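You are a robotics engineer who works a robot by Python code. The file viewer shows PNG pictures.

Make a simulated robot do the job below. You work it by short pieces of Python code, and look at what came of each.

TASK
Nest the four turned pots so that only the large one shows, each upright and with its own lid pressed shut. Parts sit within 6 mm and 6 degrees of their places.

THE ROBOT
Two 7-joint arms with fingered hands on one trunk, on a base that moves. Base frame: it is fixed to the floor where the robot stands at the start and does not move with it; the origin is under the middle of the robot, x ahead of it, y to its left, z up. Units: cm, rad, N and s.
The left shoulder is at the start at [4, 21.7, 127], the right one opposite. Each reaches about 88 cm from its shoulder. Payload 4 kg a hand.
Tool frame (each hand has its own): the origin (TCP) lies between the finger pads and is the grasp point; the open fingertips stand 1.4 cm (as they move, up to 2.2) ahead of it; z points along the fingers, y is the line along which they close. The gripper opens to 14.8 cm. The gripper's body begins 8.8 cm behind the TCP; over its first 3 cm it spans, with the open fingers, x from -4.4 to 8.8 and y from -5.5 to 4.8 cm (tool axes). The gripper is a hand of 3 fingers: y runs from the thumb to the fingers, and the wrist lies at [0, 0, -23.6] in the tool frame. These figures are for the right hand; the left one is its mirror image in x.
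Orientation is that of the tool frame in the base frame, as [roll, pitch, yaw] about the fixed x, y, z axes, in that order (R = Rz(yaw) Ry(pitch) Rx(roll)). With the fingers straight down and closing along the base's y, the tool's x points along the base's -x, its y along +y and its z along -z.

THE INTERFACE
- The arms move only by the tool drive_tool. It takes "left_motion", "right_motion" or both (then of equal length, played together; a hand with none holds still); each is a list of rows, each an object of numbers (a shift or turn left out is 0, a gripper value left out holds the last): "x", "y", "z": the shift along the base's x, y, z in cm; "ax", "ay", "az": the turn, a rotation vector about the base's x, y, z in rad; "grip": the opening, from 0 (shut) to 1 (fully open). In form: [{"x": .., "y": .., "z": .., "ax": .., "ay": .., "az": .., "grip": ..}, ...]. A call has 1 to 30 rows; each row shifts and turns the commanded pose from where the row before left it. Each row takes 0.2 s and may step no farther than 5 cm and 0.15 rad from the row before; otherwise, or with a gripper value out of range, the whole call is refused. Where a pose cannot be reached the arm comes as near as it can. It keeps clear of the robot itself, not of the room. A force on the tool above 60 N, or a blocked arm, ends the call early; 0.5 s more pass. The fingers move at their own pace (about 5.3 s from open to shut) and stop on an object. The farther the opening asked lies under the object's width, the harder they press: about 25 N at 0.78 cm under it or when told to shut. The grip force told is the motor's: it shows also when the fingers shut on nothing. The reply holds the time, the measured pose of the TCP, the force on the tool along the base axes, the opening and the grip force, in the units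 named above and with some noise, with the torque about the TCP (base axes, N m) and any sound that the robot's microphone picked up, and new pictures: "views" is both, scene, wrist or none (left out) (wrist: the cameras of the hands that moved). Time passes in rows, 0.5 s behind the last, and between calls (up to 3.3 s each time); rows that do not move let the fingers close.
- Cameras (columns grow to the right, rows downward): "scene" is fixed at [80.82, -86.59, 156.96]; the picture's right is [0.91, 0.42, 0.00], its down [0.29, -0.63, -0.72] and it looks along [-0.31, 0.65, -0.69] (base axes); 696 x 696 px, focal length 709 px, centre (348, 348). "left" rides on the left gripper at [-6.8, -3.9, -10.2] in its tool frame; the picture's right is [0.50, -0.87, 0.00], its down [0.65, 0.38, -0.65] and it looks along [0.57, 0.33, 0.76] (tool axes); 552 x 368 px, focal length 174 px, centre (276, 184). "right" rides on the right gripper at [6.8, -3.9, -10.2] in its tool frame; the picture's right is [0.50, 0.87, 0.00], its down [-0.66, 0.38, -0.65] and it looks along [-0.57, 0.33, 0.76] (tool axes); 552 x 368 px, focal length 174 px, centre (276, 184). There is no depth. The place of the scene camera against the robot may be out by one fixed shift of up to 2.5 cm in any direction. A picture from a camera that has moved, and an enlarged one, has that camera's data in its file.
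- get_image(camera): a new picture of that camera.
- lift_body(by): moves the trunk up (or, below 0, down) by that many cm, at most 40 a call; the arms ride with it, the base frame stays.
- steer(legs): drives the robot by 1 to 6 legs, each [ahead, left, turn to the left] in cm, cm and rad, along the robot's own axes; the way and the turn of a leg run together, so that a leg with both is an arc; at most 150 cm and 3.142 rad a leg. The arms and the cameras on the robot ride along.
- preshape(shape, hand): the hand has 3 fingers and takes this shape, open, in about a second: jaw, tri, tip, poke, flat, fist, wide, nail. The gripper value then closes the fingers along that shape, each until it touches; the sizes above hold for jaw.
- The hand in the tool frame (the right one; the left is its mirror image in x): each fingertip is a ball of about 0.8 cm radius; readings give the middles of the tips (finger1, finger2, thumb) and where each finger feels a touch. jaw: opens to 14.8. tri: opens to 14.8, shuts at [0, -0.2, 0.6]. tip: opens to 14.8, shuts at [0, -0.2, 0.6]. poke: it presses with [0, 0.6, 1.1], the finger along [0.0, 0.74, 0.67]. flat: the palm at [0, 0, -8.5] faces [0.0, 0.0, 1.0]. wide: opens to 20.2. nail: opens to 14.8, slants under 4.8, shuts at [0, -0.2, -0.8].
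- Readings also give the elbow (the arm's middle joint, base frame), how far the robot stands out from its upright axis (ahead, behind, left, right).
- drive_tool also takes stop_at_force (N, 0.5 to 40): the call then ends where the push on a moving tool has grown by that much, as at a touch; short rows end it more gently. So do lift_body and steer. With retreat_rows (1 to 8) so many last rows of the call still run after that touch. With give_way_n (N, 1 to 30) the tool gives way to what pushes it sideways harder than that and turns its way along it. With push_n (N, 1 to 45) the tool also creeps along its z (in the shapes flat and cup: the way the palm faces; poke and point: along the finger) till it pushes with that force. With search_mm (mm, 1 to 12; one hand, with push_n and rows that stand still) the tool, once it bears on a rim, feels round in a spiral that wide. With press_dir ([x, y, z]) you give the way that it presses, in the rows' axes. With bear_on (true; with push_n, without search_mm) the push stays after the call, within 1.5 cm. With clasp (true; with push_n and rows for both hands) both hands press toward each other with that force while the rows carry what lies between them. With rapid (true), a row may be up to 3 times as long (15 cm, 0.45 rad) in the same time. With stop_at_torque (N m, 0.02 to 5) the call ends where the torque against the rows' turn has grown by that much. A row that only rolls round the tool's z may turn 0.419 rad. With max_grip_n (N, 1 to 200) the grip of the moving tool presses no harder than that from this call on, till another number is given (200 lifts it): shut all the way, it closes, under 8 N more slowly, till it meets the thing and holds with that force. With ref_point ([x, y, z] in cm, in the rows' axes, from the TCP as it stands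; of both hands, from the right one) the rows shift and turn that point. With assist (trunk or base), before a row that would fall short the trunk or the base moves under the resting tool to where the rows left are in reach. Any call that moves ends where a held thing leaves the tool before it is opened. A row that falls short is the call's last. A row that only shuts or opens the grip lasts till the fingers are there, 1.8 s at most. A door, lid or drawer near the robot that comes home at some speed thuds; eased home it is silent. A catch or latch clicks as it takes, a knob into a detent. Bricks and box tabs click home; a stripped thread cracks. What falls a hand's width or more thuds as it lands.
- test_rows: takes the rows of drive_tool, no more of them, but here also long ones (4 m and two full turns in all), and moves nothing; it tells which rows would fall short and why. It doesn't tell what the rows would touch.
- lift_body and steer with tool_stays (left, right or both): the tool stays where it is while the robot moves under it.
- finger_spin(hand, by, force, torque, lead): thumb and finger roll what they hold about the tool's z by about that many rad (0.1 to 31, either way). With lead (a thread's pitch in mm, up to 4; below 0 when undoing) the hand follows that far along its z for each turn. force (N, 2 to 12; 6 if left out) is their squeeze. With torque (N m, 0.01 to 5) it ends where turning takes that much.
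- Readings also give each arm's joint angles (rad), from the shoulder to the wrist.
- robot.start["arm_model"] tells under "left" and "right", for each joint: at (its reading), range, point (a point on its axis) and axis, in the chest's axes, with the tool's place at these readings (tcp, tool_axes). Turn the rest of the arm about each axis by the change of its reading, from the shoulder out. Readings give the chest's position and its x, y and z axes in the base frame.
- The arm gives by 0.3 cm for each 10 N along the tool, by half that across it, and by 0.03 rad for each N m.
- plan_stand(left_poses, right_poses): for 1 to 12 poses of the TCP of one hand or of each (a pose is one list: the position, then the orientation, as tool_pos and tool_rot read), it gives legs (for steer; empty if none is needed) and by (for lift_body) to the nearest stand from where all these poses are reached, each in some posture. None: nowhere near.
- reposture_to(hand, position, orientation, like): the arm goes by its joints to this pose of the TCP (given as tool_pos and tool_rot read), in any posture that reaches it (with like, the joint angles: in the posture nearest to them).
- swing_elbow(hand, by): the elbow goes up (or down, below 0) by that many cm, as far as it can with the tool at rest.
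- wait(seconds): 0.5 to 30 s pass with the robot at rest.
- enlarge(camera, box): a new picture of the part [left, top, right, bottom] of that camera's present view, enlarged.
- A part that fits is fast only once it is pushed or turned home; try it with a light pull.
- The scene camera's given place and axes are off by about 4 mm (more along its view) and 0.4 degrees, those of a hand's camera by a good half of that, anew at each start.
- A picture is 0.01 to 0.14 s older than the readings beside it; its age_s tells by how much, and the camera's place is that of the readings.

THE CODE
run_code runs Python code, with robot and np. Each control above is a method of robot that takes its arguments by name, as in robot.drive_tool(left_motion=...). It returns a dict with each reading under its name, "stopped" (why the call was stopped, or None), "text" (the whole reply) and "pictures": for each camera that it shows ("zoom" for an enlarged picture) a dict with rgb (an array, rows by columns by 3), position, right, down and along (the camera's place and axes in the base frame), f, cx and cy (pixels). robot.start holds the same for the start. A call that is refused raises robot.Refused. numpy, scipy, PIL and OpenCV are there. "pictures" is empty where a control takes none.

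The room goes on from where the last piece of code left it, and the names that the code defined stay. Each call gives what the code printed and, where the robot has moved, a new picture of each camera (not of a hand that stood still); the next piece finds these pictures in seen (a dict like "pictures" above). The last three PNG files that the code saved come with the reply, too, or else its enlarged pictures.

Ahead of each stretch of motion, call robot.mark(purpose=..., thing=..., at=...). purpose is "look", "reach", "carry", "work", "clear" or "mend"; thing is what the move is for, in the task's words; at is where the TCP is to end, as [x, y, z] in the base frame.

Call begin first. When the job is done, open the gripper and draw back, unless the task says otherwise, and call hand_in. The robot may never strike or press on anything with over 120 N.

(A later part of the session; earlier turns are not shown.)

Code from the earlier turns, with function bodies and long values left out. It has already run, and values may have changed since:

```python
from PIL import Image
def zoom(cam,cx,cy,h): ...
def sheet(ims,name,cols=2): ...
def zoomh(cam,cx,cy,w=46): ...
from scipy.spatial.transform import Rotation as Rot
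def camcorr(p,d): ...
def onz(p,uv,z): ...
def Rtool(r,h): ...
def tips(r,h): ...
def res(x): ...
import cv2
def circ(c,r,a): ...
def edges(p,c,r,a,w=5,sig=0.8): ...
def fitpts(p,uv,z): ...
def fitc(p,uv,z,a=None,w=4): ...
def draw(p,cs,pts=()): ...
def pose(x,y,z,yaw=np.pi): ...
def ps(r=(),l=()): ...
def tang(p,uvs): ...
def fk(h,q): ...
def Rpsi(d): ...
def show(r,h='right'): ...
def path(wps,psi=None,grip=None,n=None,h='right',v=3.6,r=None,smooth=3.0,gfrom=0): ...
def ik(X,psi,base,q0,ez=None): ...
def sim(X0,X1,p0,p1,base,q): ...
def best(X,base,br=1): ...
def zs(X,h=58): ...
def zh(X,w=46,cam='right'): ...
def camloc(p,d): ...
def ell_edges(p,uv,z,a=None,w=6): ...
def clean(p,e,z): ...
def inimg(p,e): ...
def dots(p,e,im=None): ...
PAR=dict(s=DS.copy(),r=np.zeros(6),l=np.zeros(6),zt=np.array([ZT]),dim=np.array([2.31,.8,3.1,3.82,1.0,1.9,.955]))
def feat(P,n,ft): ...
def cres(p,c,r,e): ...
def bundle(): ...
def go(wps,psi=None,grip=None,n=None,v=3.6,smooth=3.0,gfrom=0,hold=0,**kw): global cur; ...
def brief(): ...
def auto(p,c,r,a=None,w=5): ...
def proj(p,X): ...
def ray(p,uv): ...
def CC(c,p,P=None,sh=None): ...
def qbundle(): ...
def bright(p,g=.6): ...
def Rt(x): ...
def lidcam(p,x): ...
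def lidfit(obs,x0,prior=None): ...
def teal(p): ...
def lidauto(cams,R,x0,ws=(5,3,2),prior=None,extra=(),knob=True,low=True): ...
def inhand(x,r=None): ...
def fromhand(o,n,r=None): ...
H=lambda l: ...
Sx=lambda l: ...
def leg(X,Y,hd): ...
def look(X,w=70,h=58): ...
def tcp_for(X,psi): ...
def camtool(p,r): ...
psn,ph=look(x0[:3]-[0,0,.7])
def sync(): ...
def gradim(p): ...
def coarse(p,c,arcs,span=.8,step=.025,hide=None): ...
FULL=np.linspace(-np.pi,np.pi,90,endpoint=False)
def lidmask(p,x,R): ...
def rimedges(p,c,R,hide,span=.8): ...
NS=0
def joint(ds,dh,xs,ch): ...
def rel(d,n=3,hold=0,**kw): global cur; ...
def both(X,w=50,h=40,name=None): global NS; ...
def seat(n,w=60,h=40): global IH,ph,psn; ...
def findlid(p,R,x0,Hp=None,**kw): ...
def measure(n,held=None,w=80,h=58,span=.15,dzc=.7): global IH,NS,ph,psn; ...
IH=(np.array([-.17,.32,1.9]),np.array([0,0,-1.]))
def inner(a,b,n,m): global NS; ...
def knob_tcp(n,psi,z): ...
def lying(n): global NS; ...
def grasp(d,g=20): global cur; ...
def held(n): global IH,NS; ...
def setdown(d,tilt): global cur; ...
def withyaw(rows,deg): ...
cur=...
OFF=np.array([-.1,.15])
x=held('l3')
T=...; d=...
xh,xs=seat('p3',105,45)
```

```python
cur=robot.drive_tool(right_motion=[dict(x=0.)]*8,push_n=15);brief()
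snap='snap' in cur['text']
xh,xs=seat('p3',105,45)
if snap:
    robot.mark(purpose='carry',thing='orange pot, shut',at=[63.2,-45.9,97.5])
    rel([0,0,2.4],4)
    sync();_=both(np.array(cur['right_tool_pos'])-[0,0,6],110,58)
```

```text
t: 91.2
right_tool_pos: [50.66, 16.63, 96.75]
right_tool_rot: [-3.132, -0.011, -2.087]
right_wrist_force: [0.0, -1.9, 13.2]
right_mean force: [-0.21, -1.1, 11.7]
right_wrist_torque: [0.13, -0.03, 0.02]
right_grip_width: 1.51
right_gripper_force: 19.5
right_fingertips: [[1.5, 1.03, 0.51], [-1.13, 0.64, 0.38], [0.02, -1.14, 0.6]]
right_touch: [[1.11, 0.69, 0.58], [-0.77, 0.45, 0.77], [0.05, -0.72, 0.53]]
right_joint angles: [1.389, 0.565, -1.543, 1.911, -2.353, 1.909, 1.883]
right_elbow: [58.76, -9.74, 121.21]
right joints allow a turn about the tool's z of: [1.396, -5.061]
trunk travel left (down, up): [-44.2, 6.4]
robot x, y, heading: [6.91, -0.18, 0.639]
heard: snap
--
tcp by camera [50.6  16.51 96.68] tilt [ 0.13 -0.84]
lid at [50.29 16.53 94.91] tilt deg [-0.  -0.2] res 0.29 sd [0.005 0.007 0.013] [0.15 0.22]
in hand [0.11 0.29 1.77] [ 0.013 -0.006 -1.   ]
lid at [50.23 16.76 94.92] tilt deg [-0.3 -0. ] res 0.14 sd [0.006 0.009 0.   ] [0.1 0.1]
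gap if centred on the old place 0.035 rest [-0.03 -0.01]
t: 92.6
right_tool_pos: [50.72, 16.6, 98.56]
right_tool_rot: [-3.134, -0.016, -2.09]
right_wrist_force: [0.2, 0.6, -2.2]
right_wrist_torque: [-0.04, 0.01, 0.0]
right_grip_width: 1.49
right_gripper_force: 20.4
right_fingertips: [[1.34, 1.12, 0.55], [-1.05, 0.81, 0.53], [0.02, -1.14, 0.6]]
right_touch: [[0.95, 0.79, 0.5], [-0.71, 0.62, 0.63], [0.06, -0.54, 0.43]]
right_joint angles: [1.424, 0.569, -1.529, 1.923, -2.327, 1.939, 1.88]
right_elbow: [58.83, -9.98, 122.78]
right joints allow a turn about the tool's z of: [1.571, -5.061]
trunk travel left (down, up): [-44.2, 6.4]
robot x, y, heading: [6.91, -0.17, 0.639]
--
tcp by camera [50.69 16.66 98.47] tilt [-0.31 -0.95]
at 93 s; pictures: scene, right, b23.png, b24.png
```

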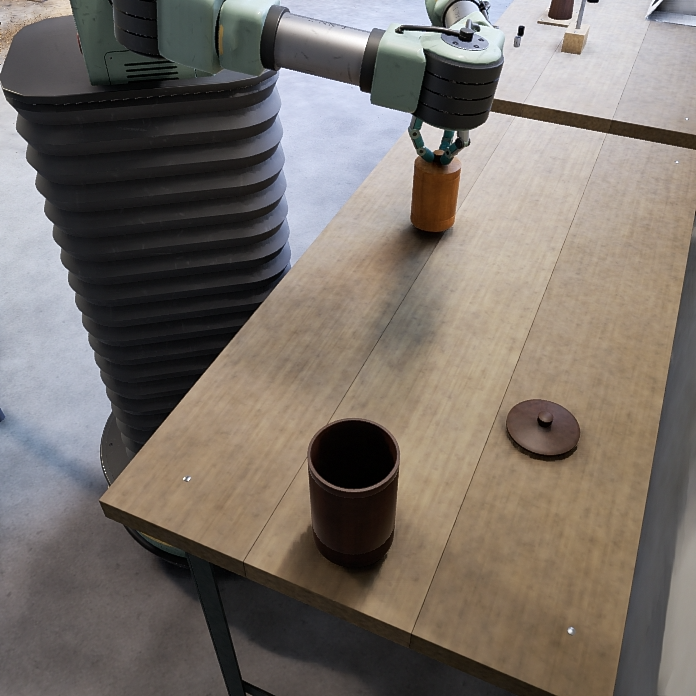

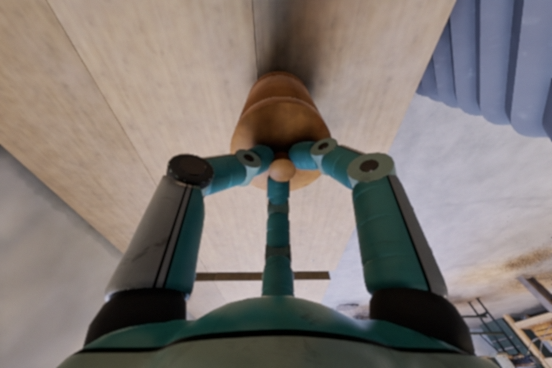

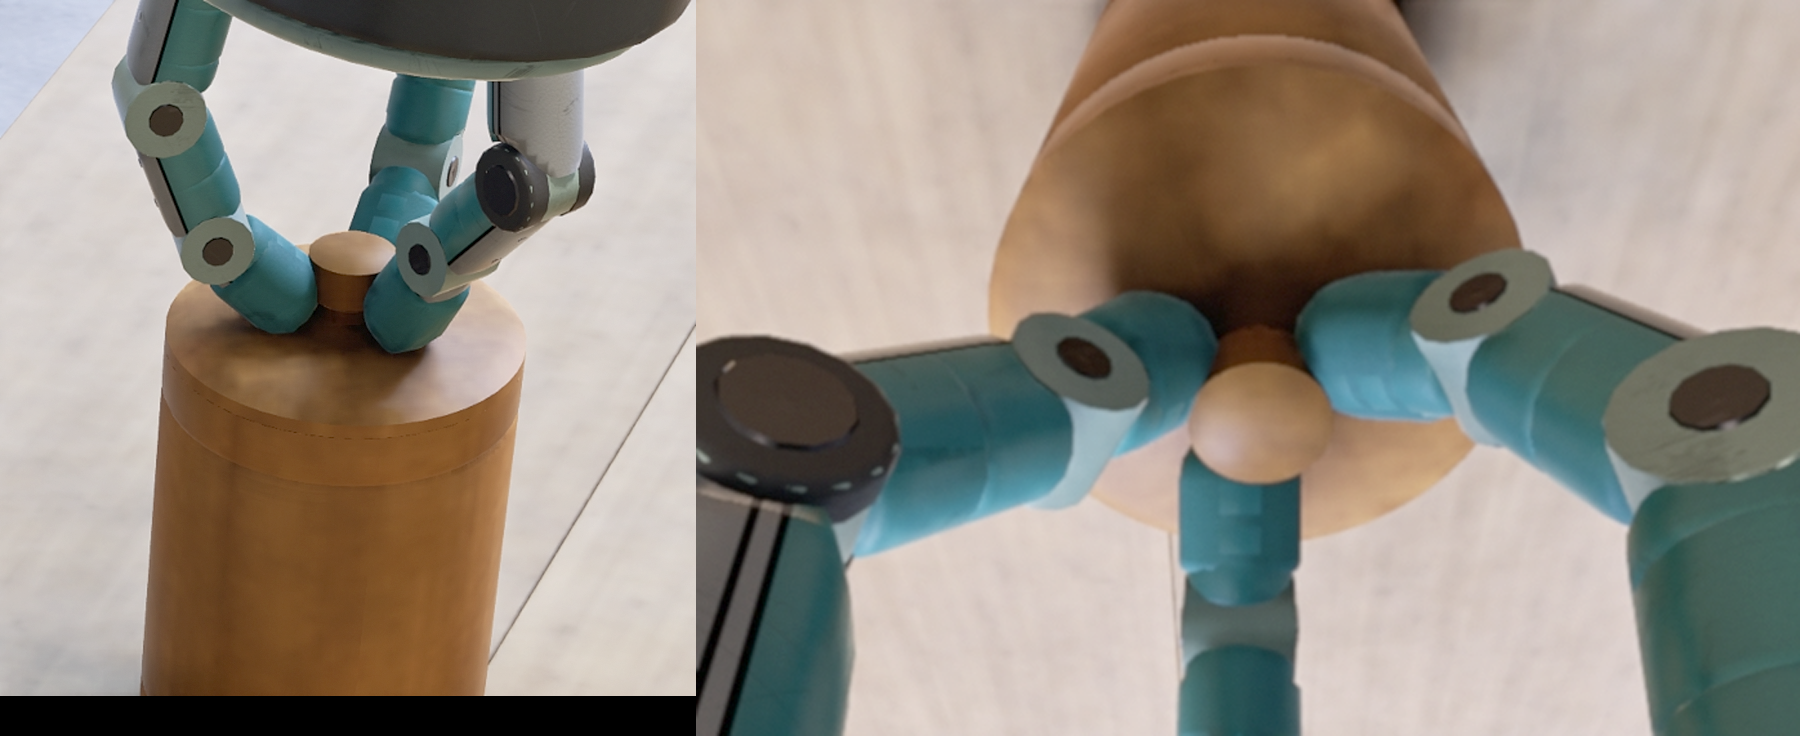

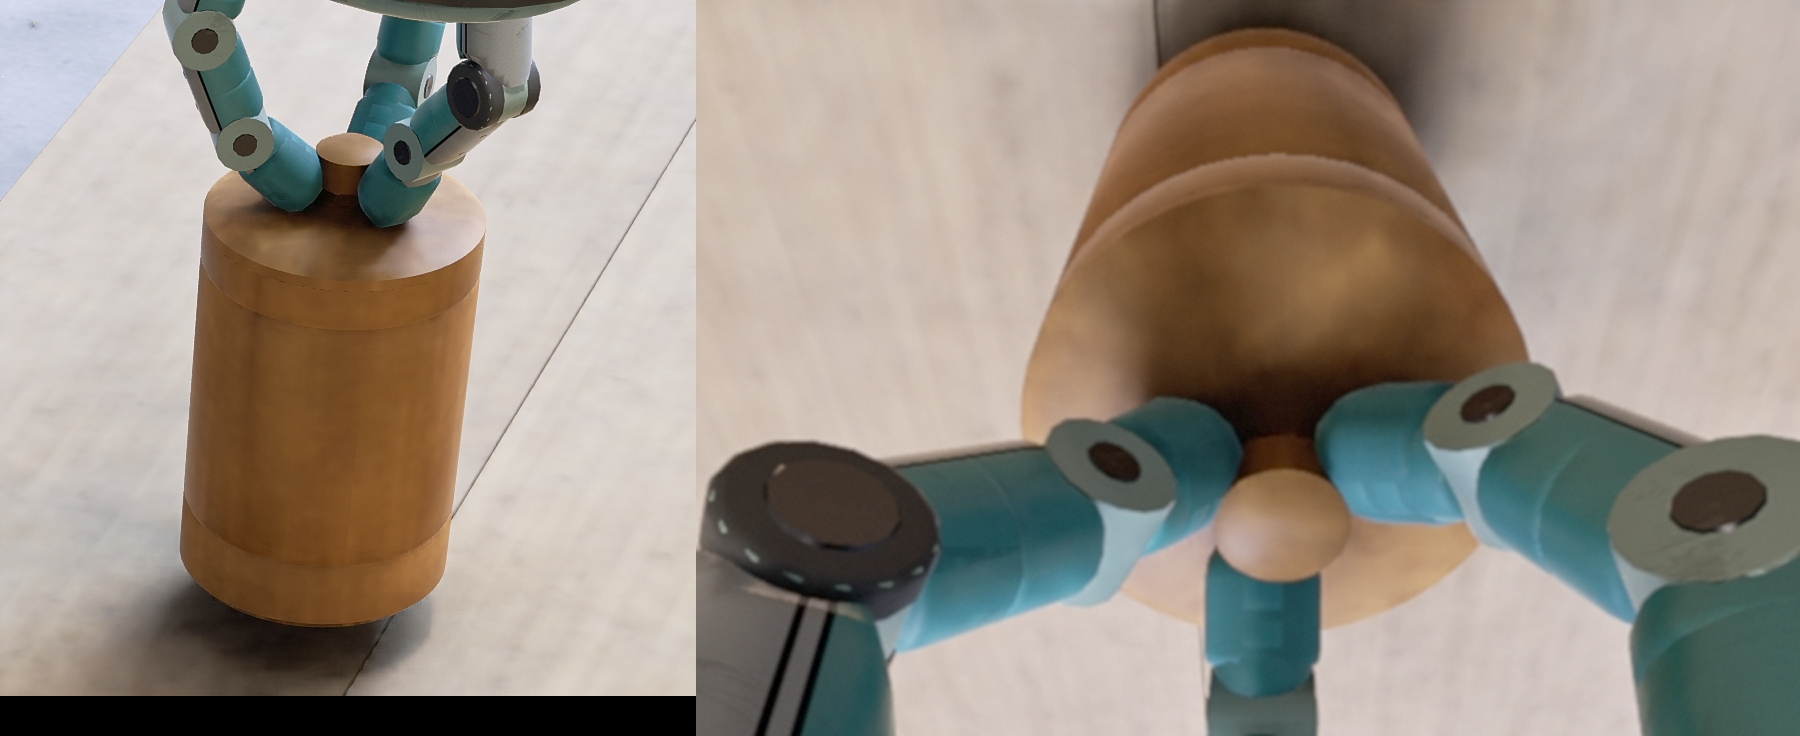

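```python
OFF=np.array([.05,.25]);P0=np.array(cur['right_tool_pos'])
Rn=Rot.from_euler('z',-90,degrees=True).as_matrix()@Rtool(cur,'right')
T=np.array([*(PAR['p4']-OFF),98.43+11.0+1.5])-Rn@IH[0];print(T)
rr=withyaw(path([[57,-8,103],[61.5,-30,T[2]+.3],[63,-41,T[2]+.8],T],n=30),-90)
print(robot.test_rows(right_motion=withyaw(path([[57,-8,103],[61.5,-30,T[2]+.3],[63,-41,T[2]+.8],T],n=24),-90)+[dict(z=-16),dict(z=6),dict(x=16,y=24,az=.6),dict(z=-16)])['text'])
t=robot.test_rows(right_motion=rr)['text'];print(t)
if t.startswith('every'):
    cur=robot.drive_tool(right_motion=rr);brief()
    d,xh,xs=measure('p4','p3',w=125,h=100,span=.3)
```

```text
[ 63.27248217 -46.05704918 112.69550157]
every row is in reach
right fingertips at the last pose, as now bent (base frame): [[77.8, -21.2, 86.2], [80.3, -21.3, 86.2], [79.4, -23.3, 86.2]]
every row is in reach
right fingertips at the last pose, as now bent (base frame): [[62.6, -44.6, 112.2], [64.6, -46.1, 112.2], [62.7, -47.2, 112.2]]
t: 100.2
right_tool_pos: [63.21, -46.35, 112.7]
right_tool_rot: [-3.126, -0.018, 2.62]
right_wrist_force: [0.2, 0.3, -2.5]
right_wrist_torque: [-0.01, -0.04, 0.03]
right_grip_width: 1.42
right_gripper_force: 20.1
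right_fingertips: [[1.34, 1.12, 0.55], [-1.05, 0.81, 0.53], [0.02, -1.14, 0.6]]
right_touch: [[0.97, 0.77, 0.55], [-0.71, 0.59, 0.45], [0.08, -0.59, 0.48]]
right_joint angles: [1.438, 1.913, -1.201, 1.489, -2.405, 2.328, 1.457]
right_elbow: [36.19, -49.41, 129.58]
right joints allow a turn about the tool's z of: [1.745, -4.712]
trunk travel left (down, up): [-44.2, 6.4]
robot x, y, heading: [6.91, -0.17, 0.639]
--
tcp by camera [ 63.12 -46.32 112.7 ] tilt [-1.29 -0.22]
lid at [ 62.84 -45.97 111.1 ] tilt deg [-0.6  0.2] res 0.2 sd [0.01  0.011 0.02 ] [0.09 0.06]
in hand [0.38 0.19 1.61] [ 0.019 -0.004 -1.   ]
lid at [ 63.37 -46.01 111.1 ] tilt deg [-0.4  0.8] res 0.41 sd [0.006 0.007 0.001] [0.07 0.09]
rim scene [ 63.33 -45.48  98.43] res 0.25 0.98 scene-hand [ 0.53 -0.04]
scene [ -0.04   0.53 -12.67] hand [  0.08   0.34 -12.67] joint [  0.05   0.34 -12.47] [  0.03   0.33 -12.47]
at 100 s; pictures: scene, right, m25.png
```

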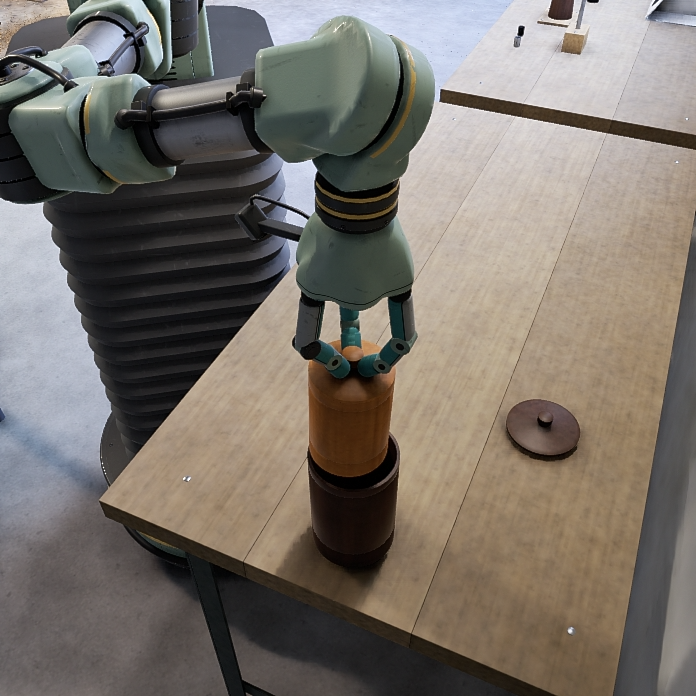

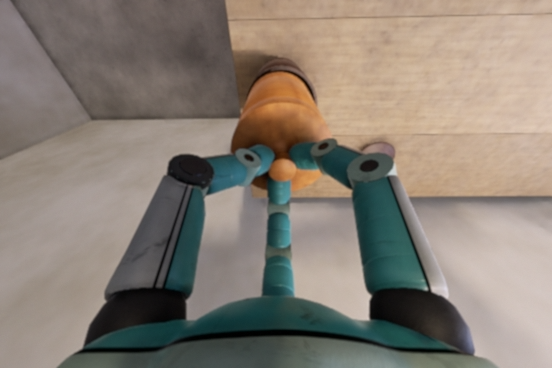

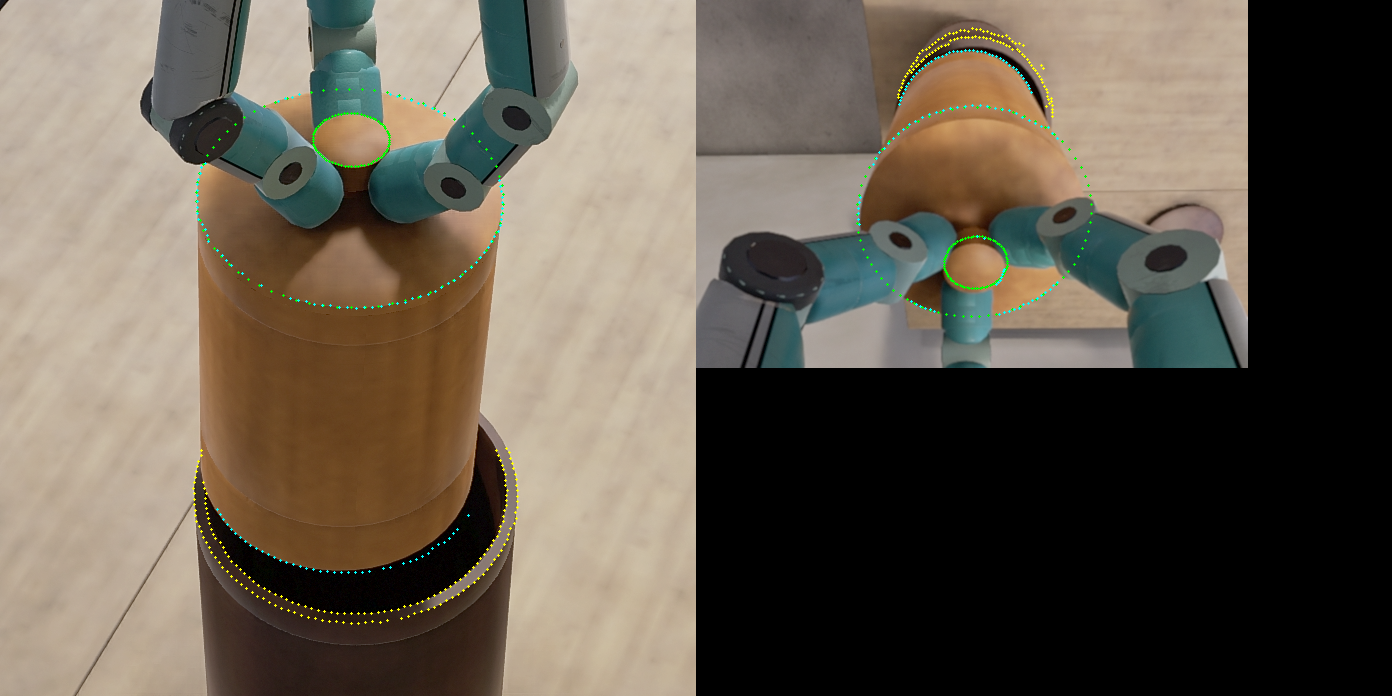

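```python
IH=(np.array([.11,.29,1.78]),np.array([.013,-.006,-1.]))
c4,R4=feat(PAR,'p4','rim');c3,R3=feat(PAR,'p3','rim');lo=-.1-(c3[2]-PAR['zt'][0])
xh,i1=lidauto([ph],R3,fromhand(*IH),ws=(3,2,2),low=False,extra=[(lo,R3)]);IH=inhand(xh)
x0=xs.copy();x0[:3]=onz(psn,proj(psn,xs[:3]),xh[2])
xs,i2=lidauto([psn],R3,x0,ws=(8,5,3,2),low=False,extra=[(lo,R3)],prior=lambda x:(x[2:3]-xh[2])/.001)
ph2=CC('r',zh(c4,46));q=dict(ph2);q['rgb']=bright(ph2,.7)
Image.fromarray(cv2.resize(draw(lidcam(q,xh),[((0,0,lo),R3)]),None,fx=2,fy=2,interpolation=cv2.INTER_CUBIC)).save('t3.png');sheet(i2+i1,'t4.png')
for x in(xs,xh):print('foot',(x[:3]+Rt(x)@[0,0,lo]).round(2))
```

```text
lid at [ 63.17 -45.99 110.84] tilt deg [-0.4  1.9] res 0.11 sd [0.008 0.006 0.017] [0.07 0.05]
in hand [0.08 0.34 1.86] [-0.007  0.009 -1.   ]
lid at [ 63.25 -45.79 110.84] tilt deg [-0.5  1.7] res 0.1 sd [0.006 0.006 0.   ] [0.05 0.06]
foot [ 62.93 -45.88 100.03]
foot [ 62.81 -46.08 100.03]
at 100 s; pictures: t3.png, t4.png
```

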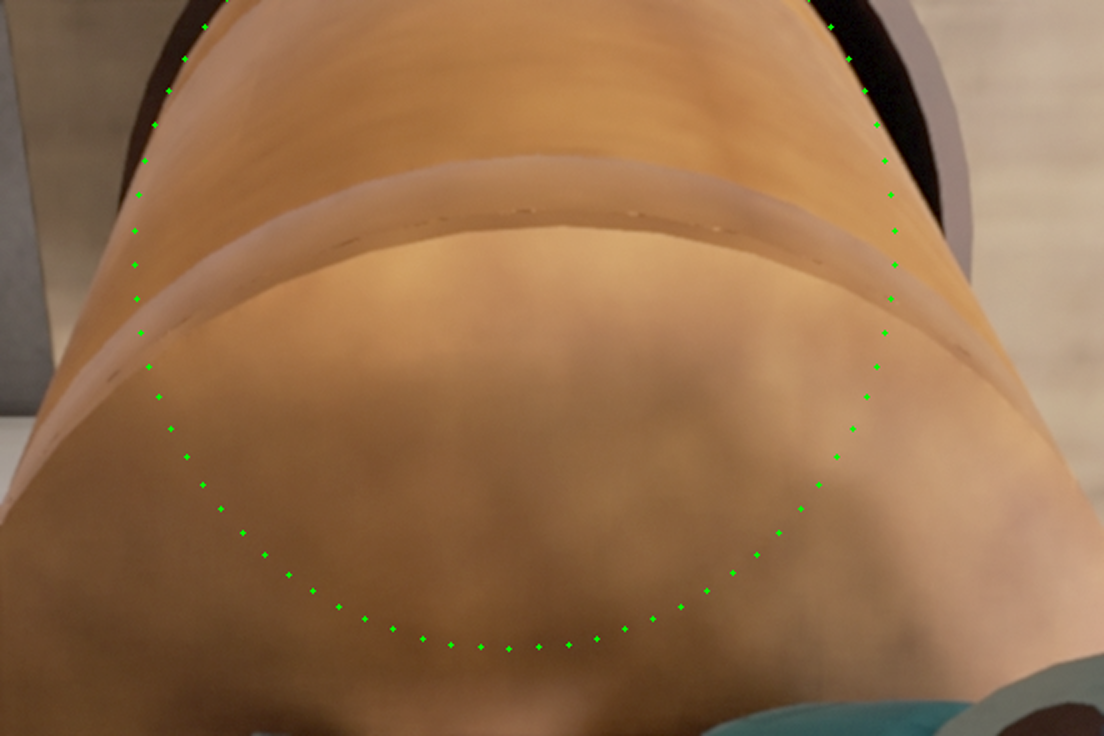

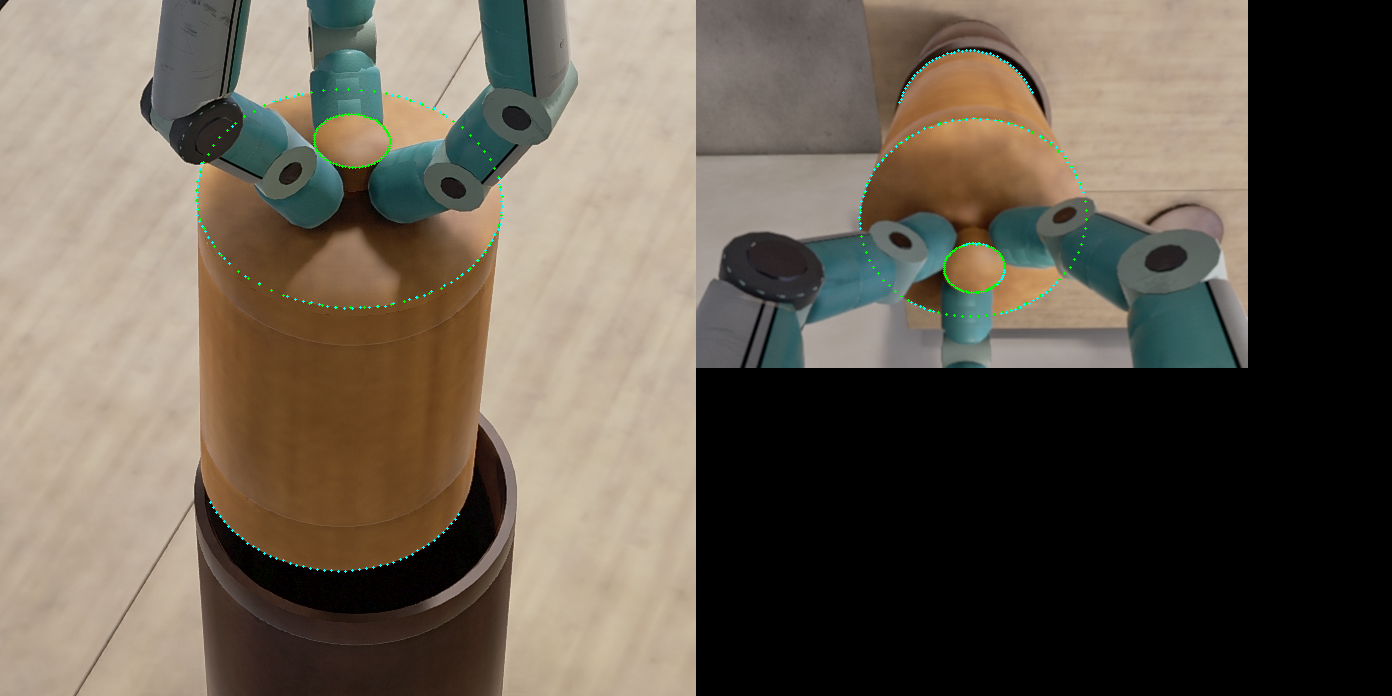

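```python
w=-np.r_[(xh[3:]+xs[3:])/2,0];sh=np.r_[c4[:2]-xs[:2],0]-np.cross(w,Rtool(cur,'right')@IH[0]);print(sh,w)
rel([sh[0],sh[1],-.7,w[0],w[1]],3)
def hang():
    global IH,NS,psn,ph
    sync();x0=fromhand(*IH);psn,ph=look((x0[:3]+c4)/2,125,100)
    xh,i1=lidauto([ph],R3,x0,ws=(4,3,2,2),low=False,extra=[(lo,R3)]);IH=inhand(xh)
    x0=xh+[.1,.2,0,0,0];x0[:3]+=coarse(psn,x0[:3],[(0,R3,FULL),(1.9,.953,FULL)],.6)
    xs,i2=lidauto([psn],R3,x0,ws=(6,4,3,2),low=False,extra=[(lo,R3)],prior=lambda x:(x[2:3]-xh[2])/.001)
    m=np.zeros(ph['rgb'].shape[:2],np.uint8);cv2.fillConvexPoly(m,cv2.convexHull(proj(lidcam(ph,xh),np.r_[circ([0,0,0],R3+.1,FULL),circ([0,0,lo],R3+.1,FULL)]).astype(np.int32)),1)
    ch,eh,m2=rimedges(ph,c4+(xh-xs)[:3]*[1,1,0],R4,m>0,.2)
    for u in eh:cv2.circle(i1[0],(int(u[0]),int(u[1])),1,(255,255,0),-1)
    NS+=1;sheet(i2+i1,'h%d.png'%NS)
    return joint(c4-xs[:3],ch-xh[:3],xs,ch),xh,xs
d,xh,xs=hang()
```

```text
[ 0.02536589  0.28094088 -0.00445936] [ 0.00838405 -0.03167729 -0.        ]
t: 101.4
right_tool_pos: [63.32, -45.83, 112.0]
right_tool_rot: [3.13, 0.0, 2.62]
right_wrist_force: [0.2, 0.4, -2.0]
right_wrist_torque: [-0.01, -0.03, 0.0]
right_grip_width: 1.36
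right_gripper_force: 20.4
right_fingertips: [[1.34, 1.12, 0.55], [-1.05, 0.81, 0.53], [0.02, -1.14, 0.6]]
right_touch: [[1.01, 0.78, 0.49], [-0.65, 0.64, 0.5], [0.07, -0.58, 0.55]]
right_joint angles: [1.499, 1.927, -1.253, 1.518, -2.377, 2.278, 1.503]
right_elbow: [35.76, -49.44, 128.97]
right joints allow a turn about the tool's z of: [1.745, -4.712]
trunk travel left (down, up): [-44.2, 6.4]
robot x, y, heading: [6.91, -0.17, 0.639]
--
tcp by camera [ 63.28 -46.07 111.87] tilt [0.34 0.51]
lid at [ 63.39 -45.71 110.01] tilt deg [0.5 0. ] res 0.13 sd [0.008 0.006 0.017] [0.07 0.05]
in hand [0.08 0.35 1.86] [-0.005  0.003 -1.   ]
lid at [ 63.34 -45.26 110.01] tilt deg [ 0.5 -0.2] res 0.12 sd [0.006 0.007 0.001] [0.05 0.06]
scene [  0.    -0.23 -11.58] hand [  0.01  -0.16 -11.58] joint [ -0.01  -0.19 -11.62] [  0.02  -0.16 -11.62]
at 101 s; pictures: scene, right, h26.png
```

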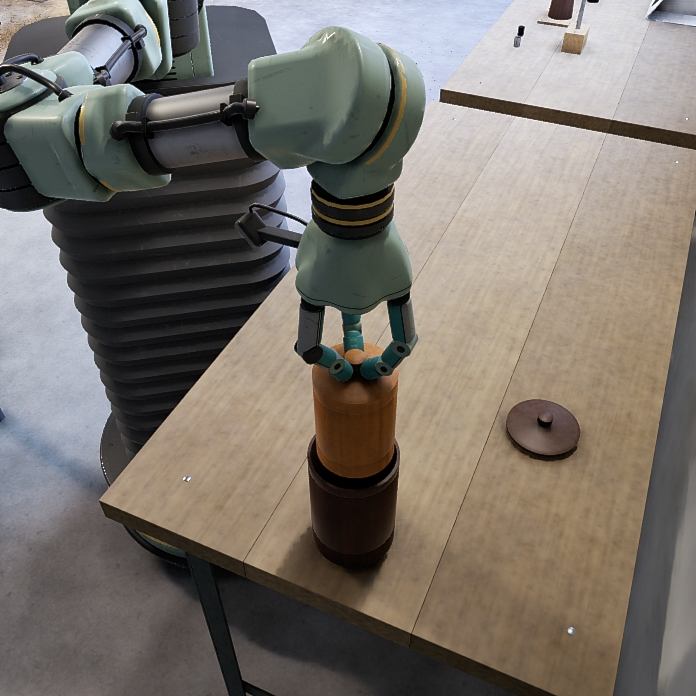

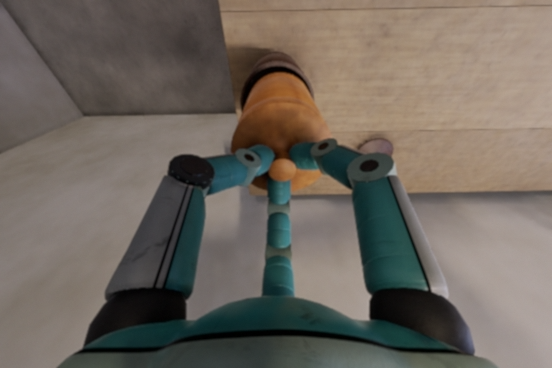

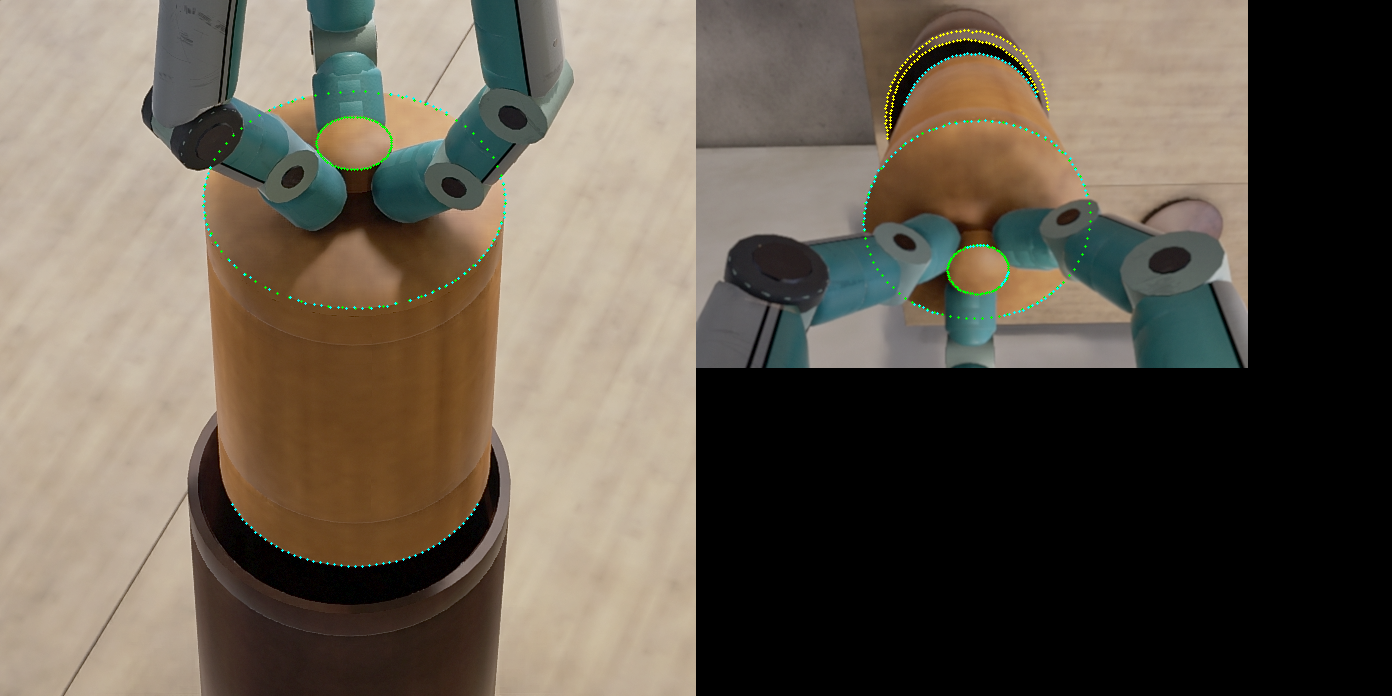

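```python
robot.mark(purpose='carry',thing='orange pot, into the large pot',at=[63.3,-46.15,97.5])
cur=robot.drive_tool(right_motion=[dict(y=-.1,z=-.08),dict(y=-.08,z=-.17)]+[dict(z=-.8)]*16+[dict(z=-.3)]+[dict(z=-.14)]*11,stop_at_force=3.5);brief()
sync();_=both(np.array(cur['right_tool_pos'])-[0,0,.5],125,58)
```

```text
t: 110.0
right_tool_pos: [63.35, -46.08, 97.52]
right_tool_rot: [3.13, 0.0, 2.62]
right_wrist_force: [-0.6, 1.0, -0.5]
right_wrist_torque: [-0.02, 0.01, 0.01]
right_grip_width: 1.48
right_gripper_force: 20.0
right_fingertips: [[1.34, 1.12, 0.55], [-1.05, 0.81, 0.53], [0.02, -1.14, 0.6]]
right_touch: [[0.99, 0.81, 0.54], [-0.72, 0.58, 0.48], [0.1, -0.65, 0.47]]
right_joint angles: [1.824, 1.96, -1.874, 1.531, -2.215, 1.796, 1.759]
right_elbow: [35.32, -49.67, 123.45]
right joints allow a turn about the tool's z of: [1.571, -4.887]
trunk travel left (down, up): [-44.2, 6.4]
robot x, y, heading: [6.91, -0.17, 0.639]
stopped in row 30 (right hand): the force on the tool changed by as much as was asked; the commanded pose now lies on the row's line, as far along as the tool got
--
tcp by camera [ 63.26 -46.08  97.46] tilt [0.31 0.65]
at 110 s; pictures: scene, right, b27.png
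```

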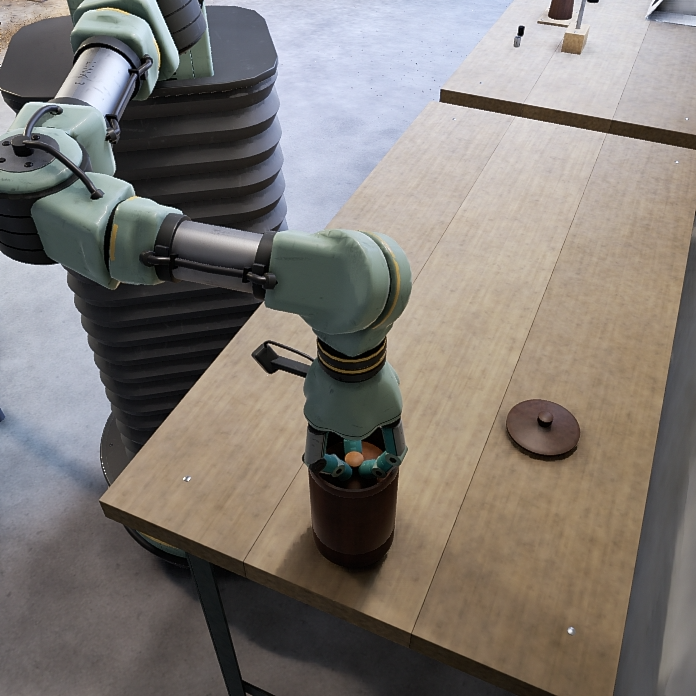

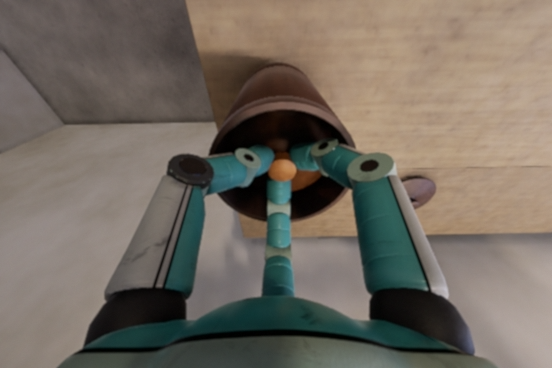

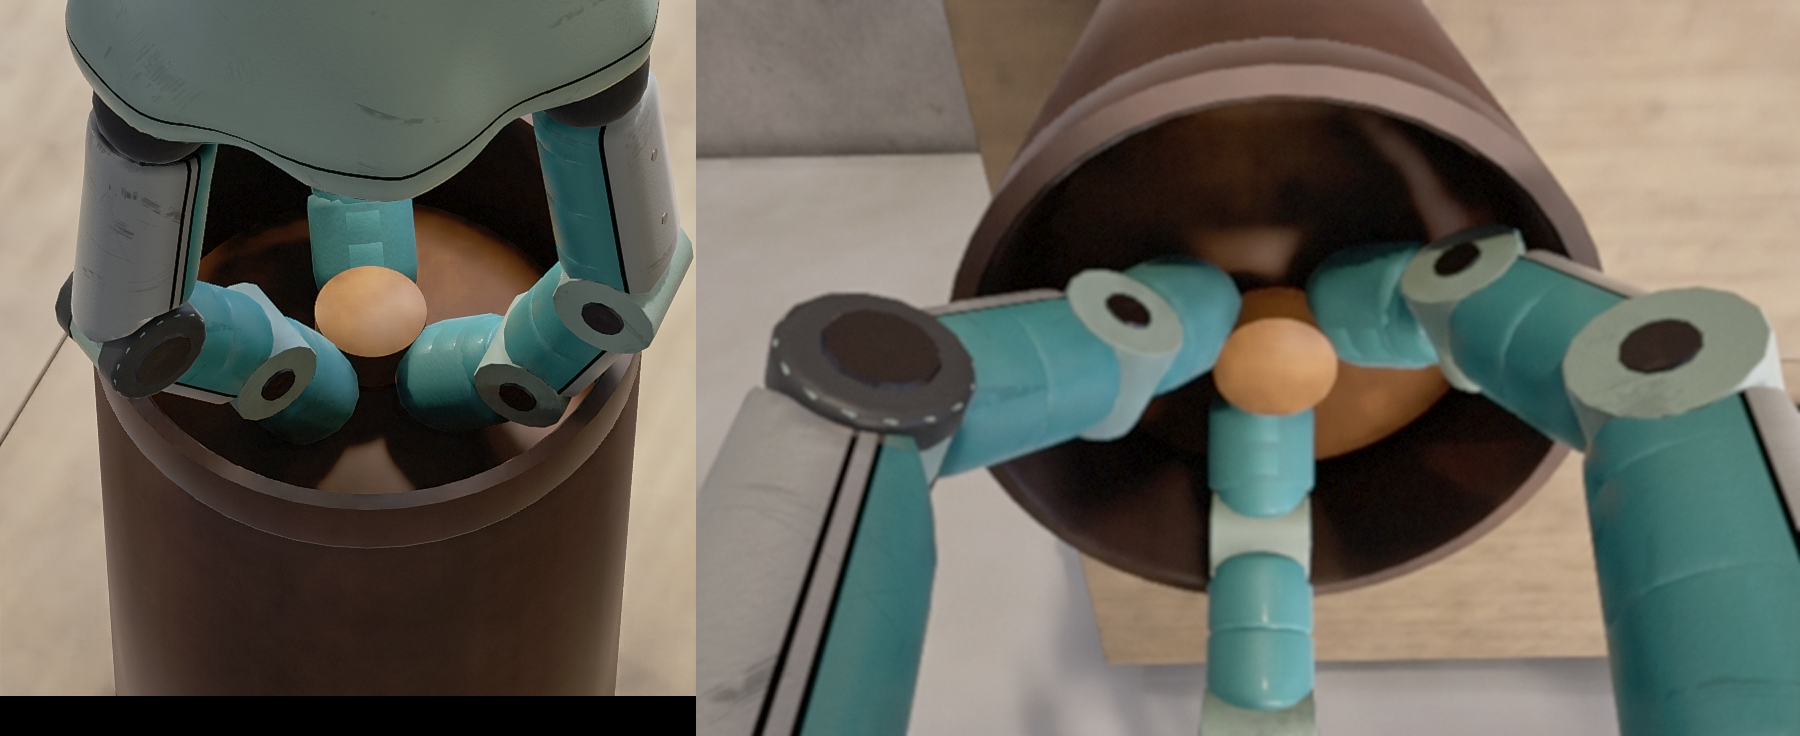

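```python
robot.mark(purpose='clear',thing='orange pot',at=[63.3,-46.1,102.6])
cur=robot.drive_tool(right_motion=[dict(grip=1.95/14.8),dict(z=.08),dict(z=.1,grip=2.3/14.8),dict(z=.15),dict(z=.5),dict(z=1.1),dict(z=1.3),dict(z=1.2,grip=3.4/14.8),dict(z=.7)]);brief()
sync();a,b=both([*PAR['p4'],97.5],100,58)
inner(a,b,'p4','p3')
```

```text
t: 112.7
right_tool_pos: [63.33, -46.03, 102.63]
right_tool_rot: [3.13, 0.0, 2.62]
right_wrist_force: [0.3, -0.3, -0.6]
right_wrist_torque: [0.01, -0.04, 0.0]
right_grip_width: 3.54
right_gripper_force: 0.0
right_fingertips: [[2.09, 1.29, 0.61], [-2.11, 1.14, 0.57], [-0.04, -2.47, 0.52]]
right_joint angles: [1.709, 1.957, -1.658, 1.552, -2.25, 1.95, 1.691]
right_elbow: [34.97, -49.7, 125.43]
right joints allow a turn about the tool's z of: [1.571, -4.887]
trunk travel left (down, up): [-44.2, 6.4]
robot x, y, heading: [6.91, -0.17, 0.639]
--
tcp by camera [ 63.18 -46.01 102.56] tilt [0.31 0.61]
lid at [ 63.34 -45.41  95.54] tilt deg [-1.6 -0.7] res 0.31 sd [0.004 0.005 0.01 ] [0.16 0.16]
rim [ 63.38 -45.49  98.43] scene-hand [0.03 0.26 0.  ] inner lid - rim [-0.05  0.08 -2.9 ]
at 113 s; pictures: scene, right, b28.png, i29.png
```

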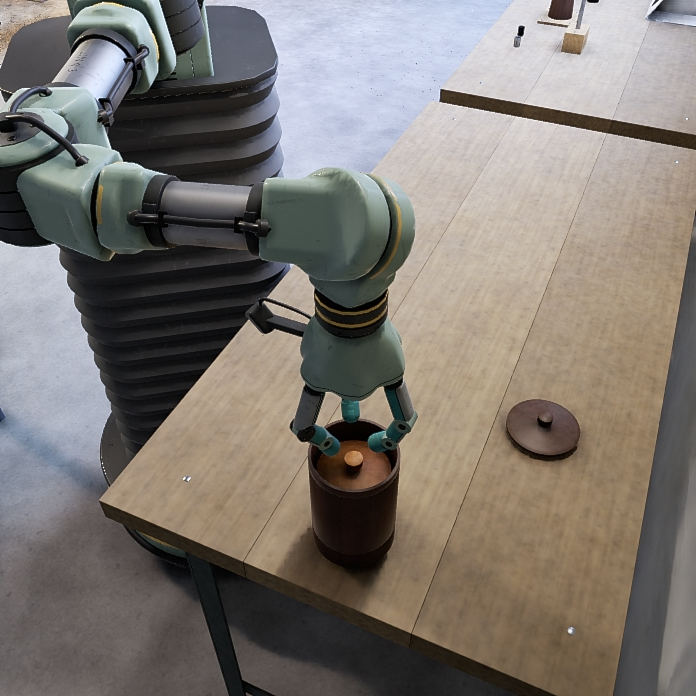

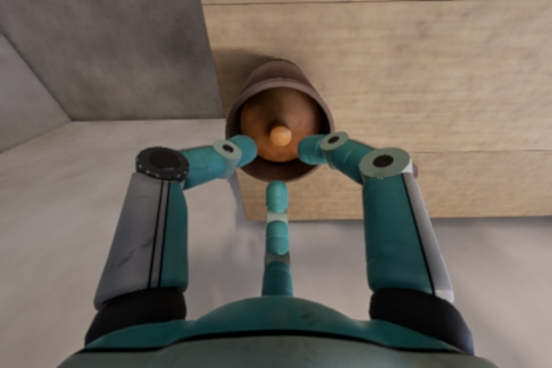

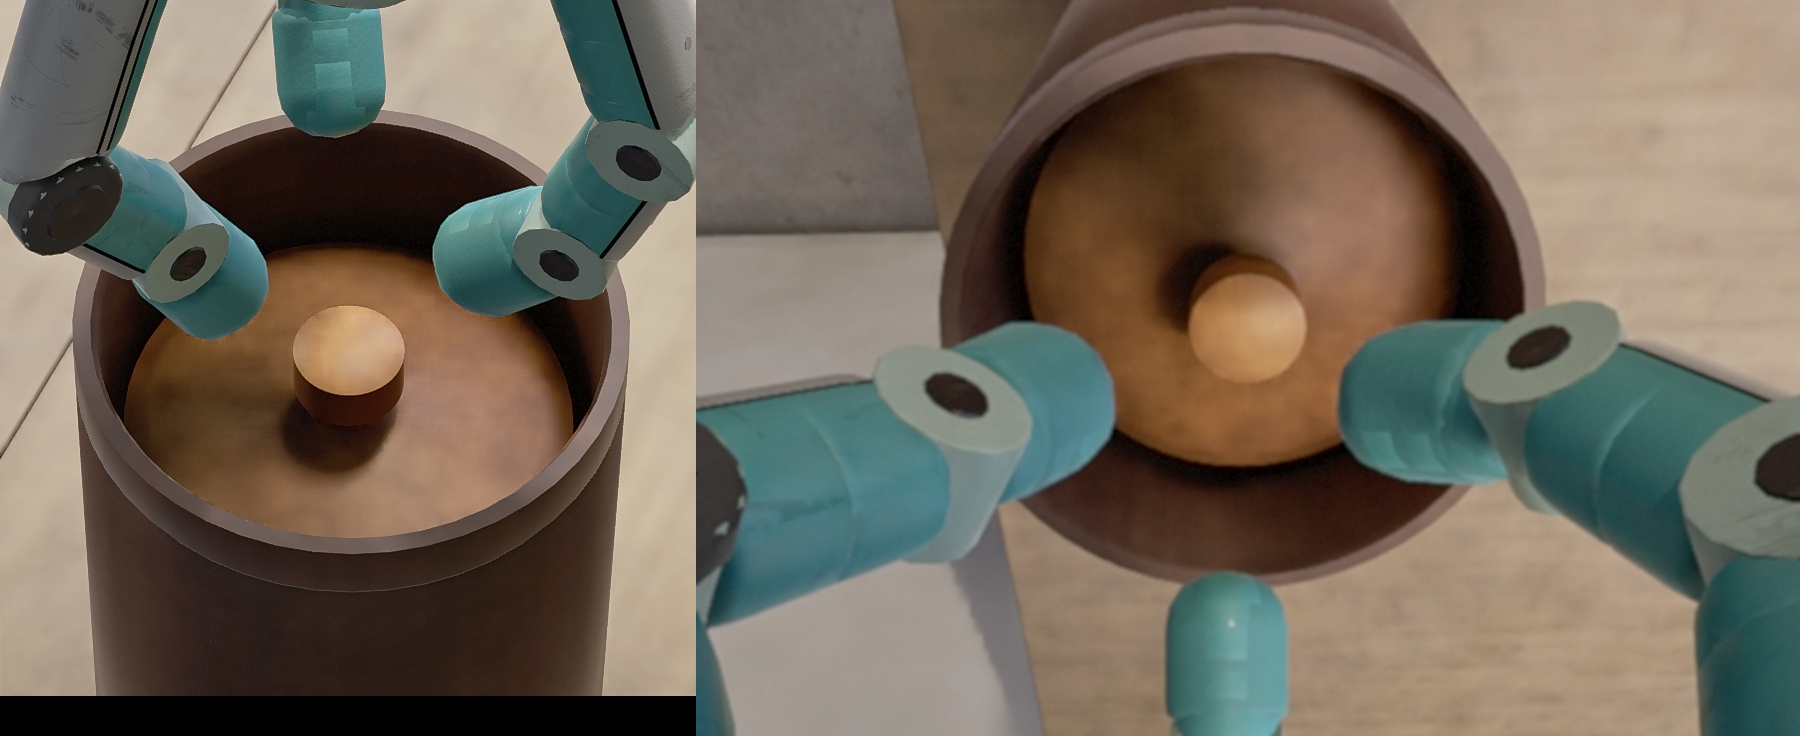

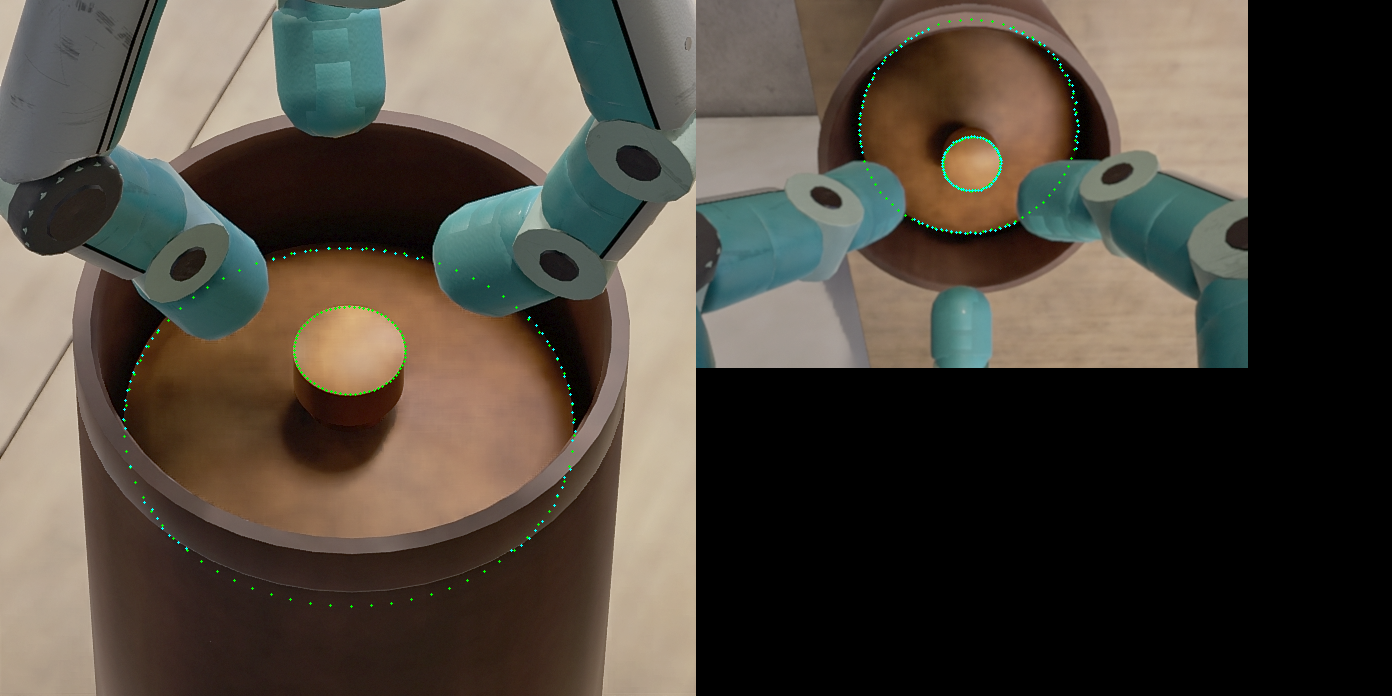

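```python
OFF=np.array([0,.25])
T=knob_tcp('l4',-30,88.9)
robot.mark(purpose='reach',thing='lid of the large pot',at=[T[0],T[1],86.9])
rr=path([[71,-34.5,102.3],T+[-.5,-.8,3.5],T],psi=-30,smooth=2,n=12);t=robot.test_rows(right_motion=rr+[dict(z=-2.2)])['text'];print(t)
if t.startswith('every'):
    cur=robot.drive_tool(right_motion=rr);brief();d=lying('l4')
```

```text
every row is in reach
right fingertips at the last pose, as now bent (base frame): [[78.3, -19.7, 86.1], [81.8, -21.9, 86.1], [78.2, -24.0, 86.2]]
t: 116.2
right_tool_pos: [79.59, -21.66, 88.83]
right_tool_rot: [3.138, 0.005, 2.62]
right_wrist_force: [-0.2, -0.3, 0.5]
right_wrist_torque: [0.06, -0.03, 0.0]
right_grip_width: 3.54
right_gripper_force: 0.1
right_fingertips: [[2.09, 1.29, 0.61], [-2.17, 1.23, 0.6], [-0.04, -2.47, 0.52]]
right_joint angles: [1.417, 1.18, -1.892, 1.089, -1.775, 1.328, 2.241]
right_elbow: [55.39, -31.9, 123.99]
right joints allow a turn about the tool's z of: [0.698, -5.236]
trunk travel left (down, up): [-44.2, 6.4]
robot x, y, heading: [6.91, -0.17, 0.639]
--
tcp by camera [ 79.52 -21.72  88.82] tilt [0.29 0.12]
lid at [ 79.55 -21.79  84.77] tilt deg [-0.1 -0.1] res 0.13 sd [0.005 0.005 0.014] [0.2  0.17]
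in hand [-0.05 -0.07  4.05] [-0.001  0.005 -1.   ]
to go [-0.17 -0.2  -1.94]
at 116 s; pictures: scene, right, l30.png
```

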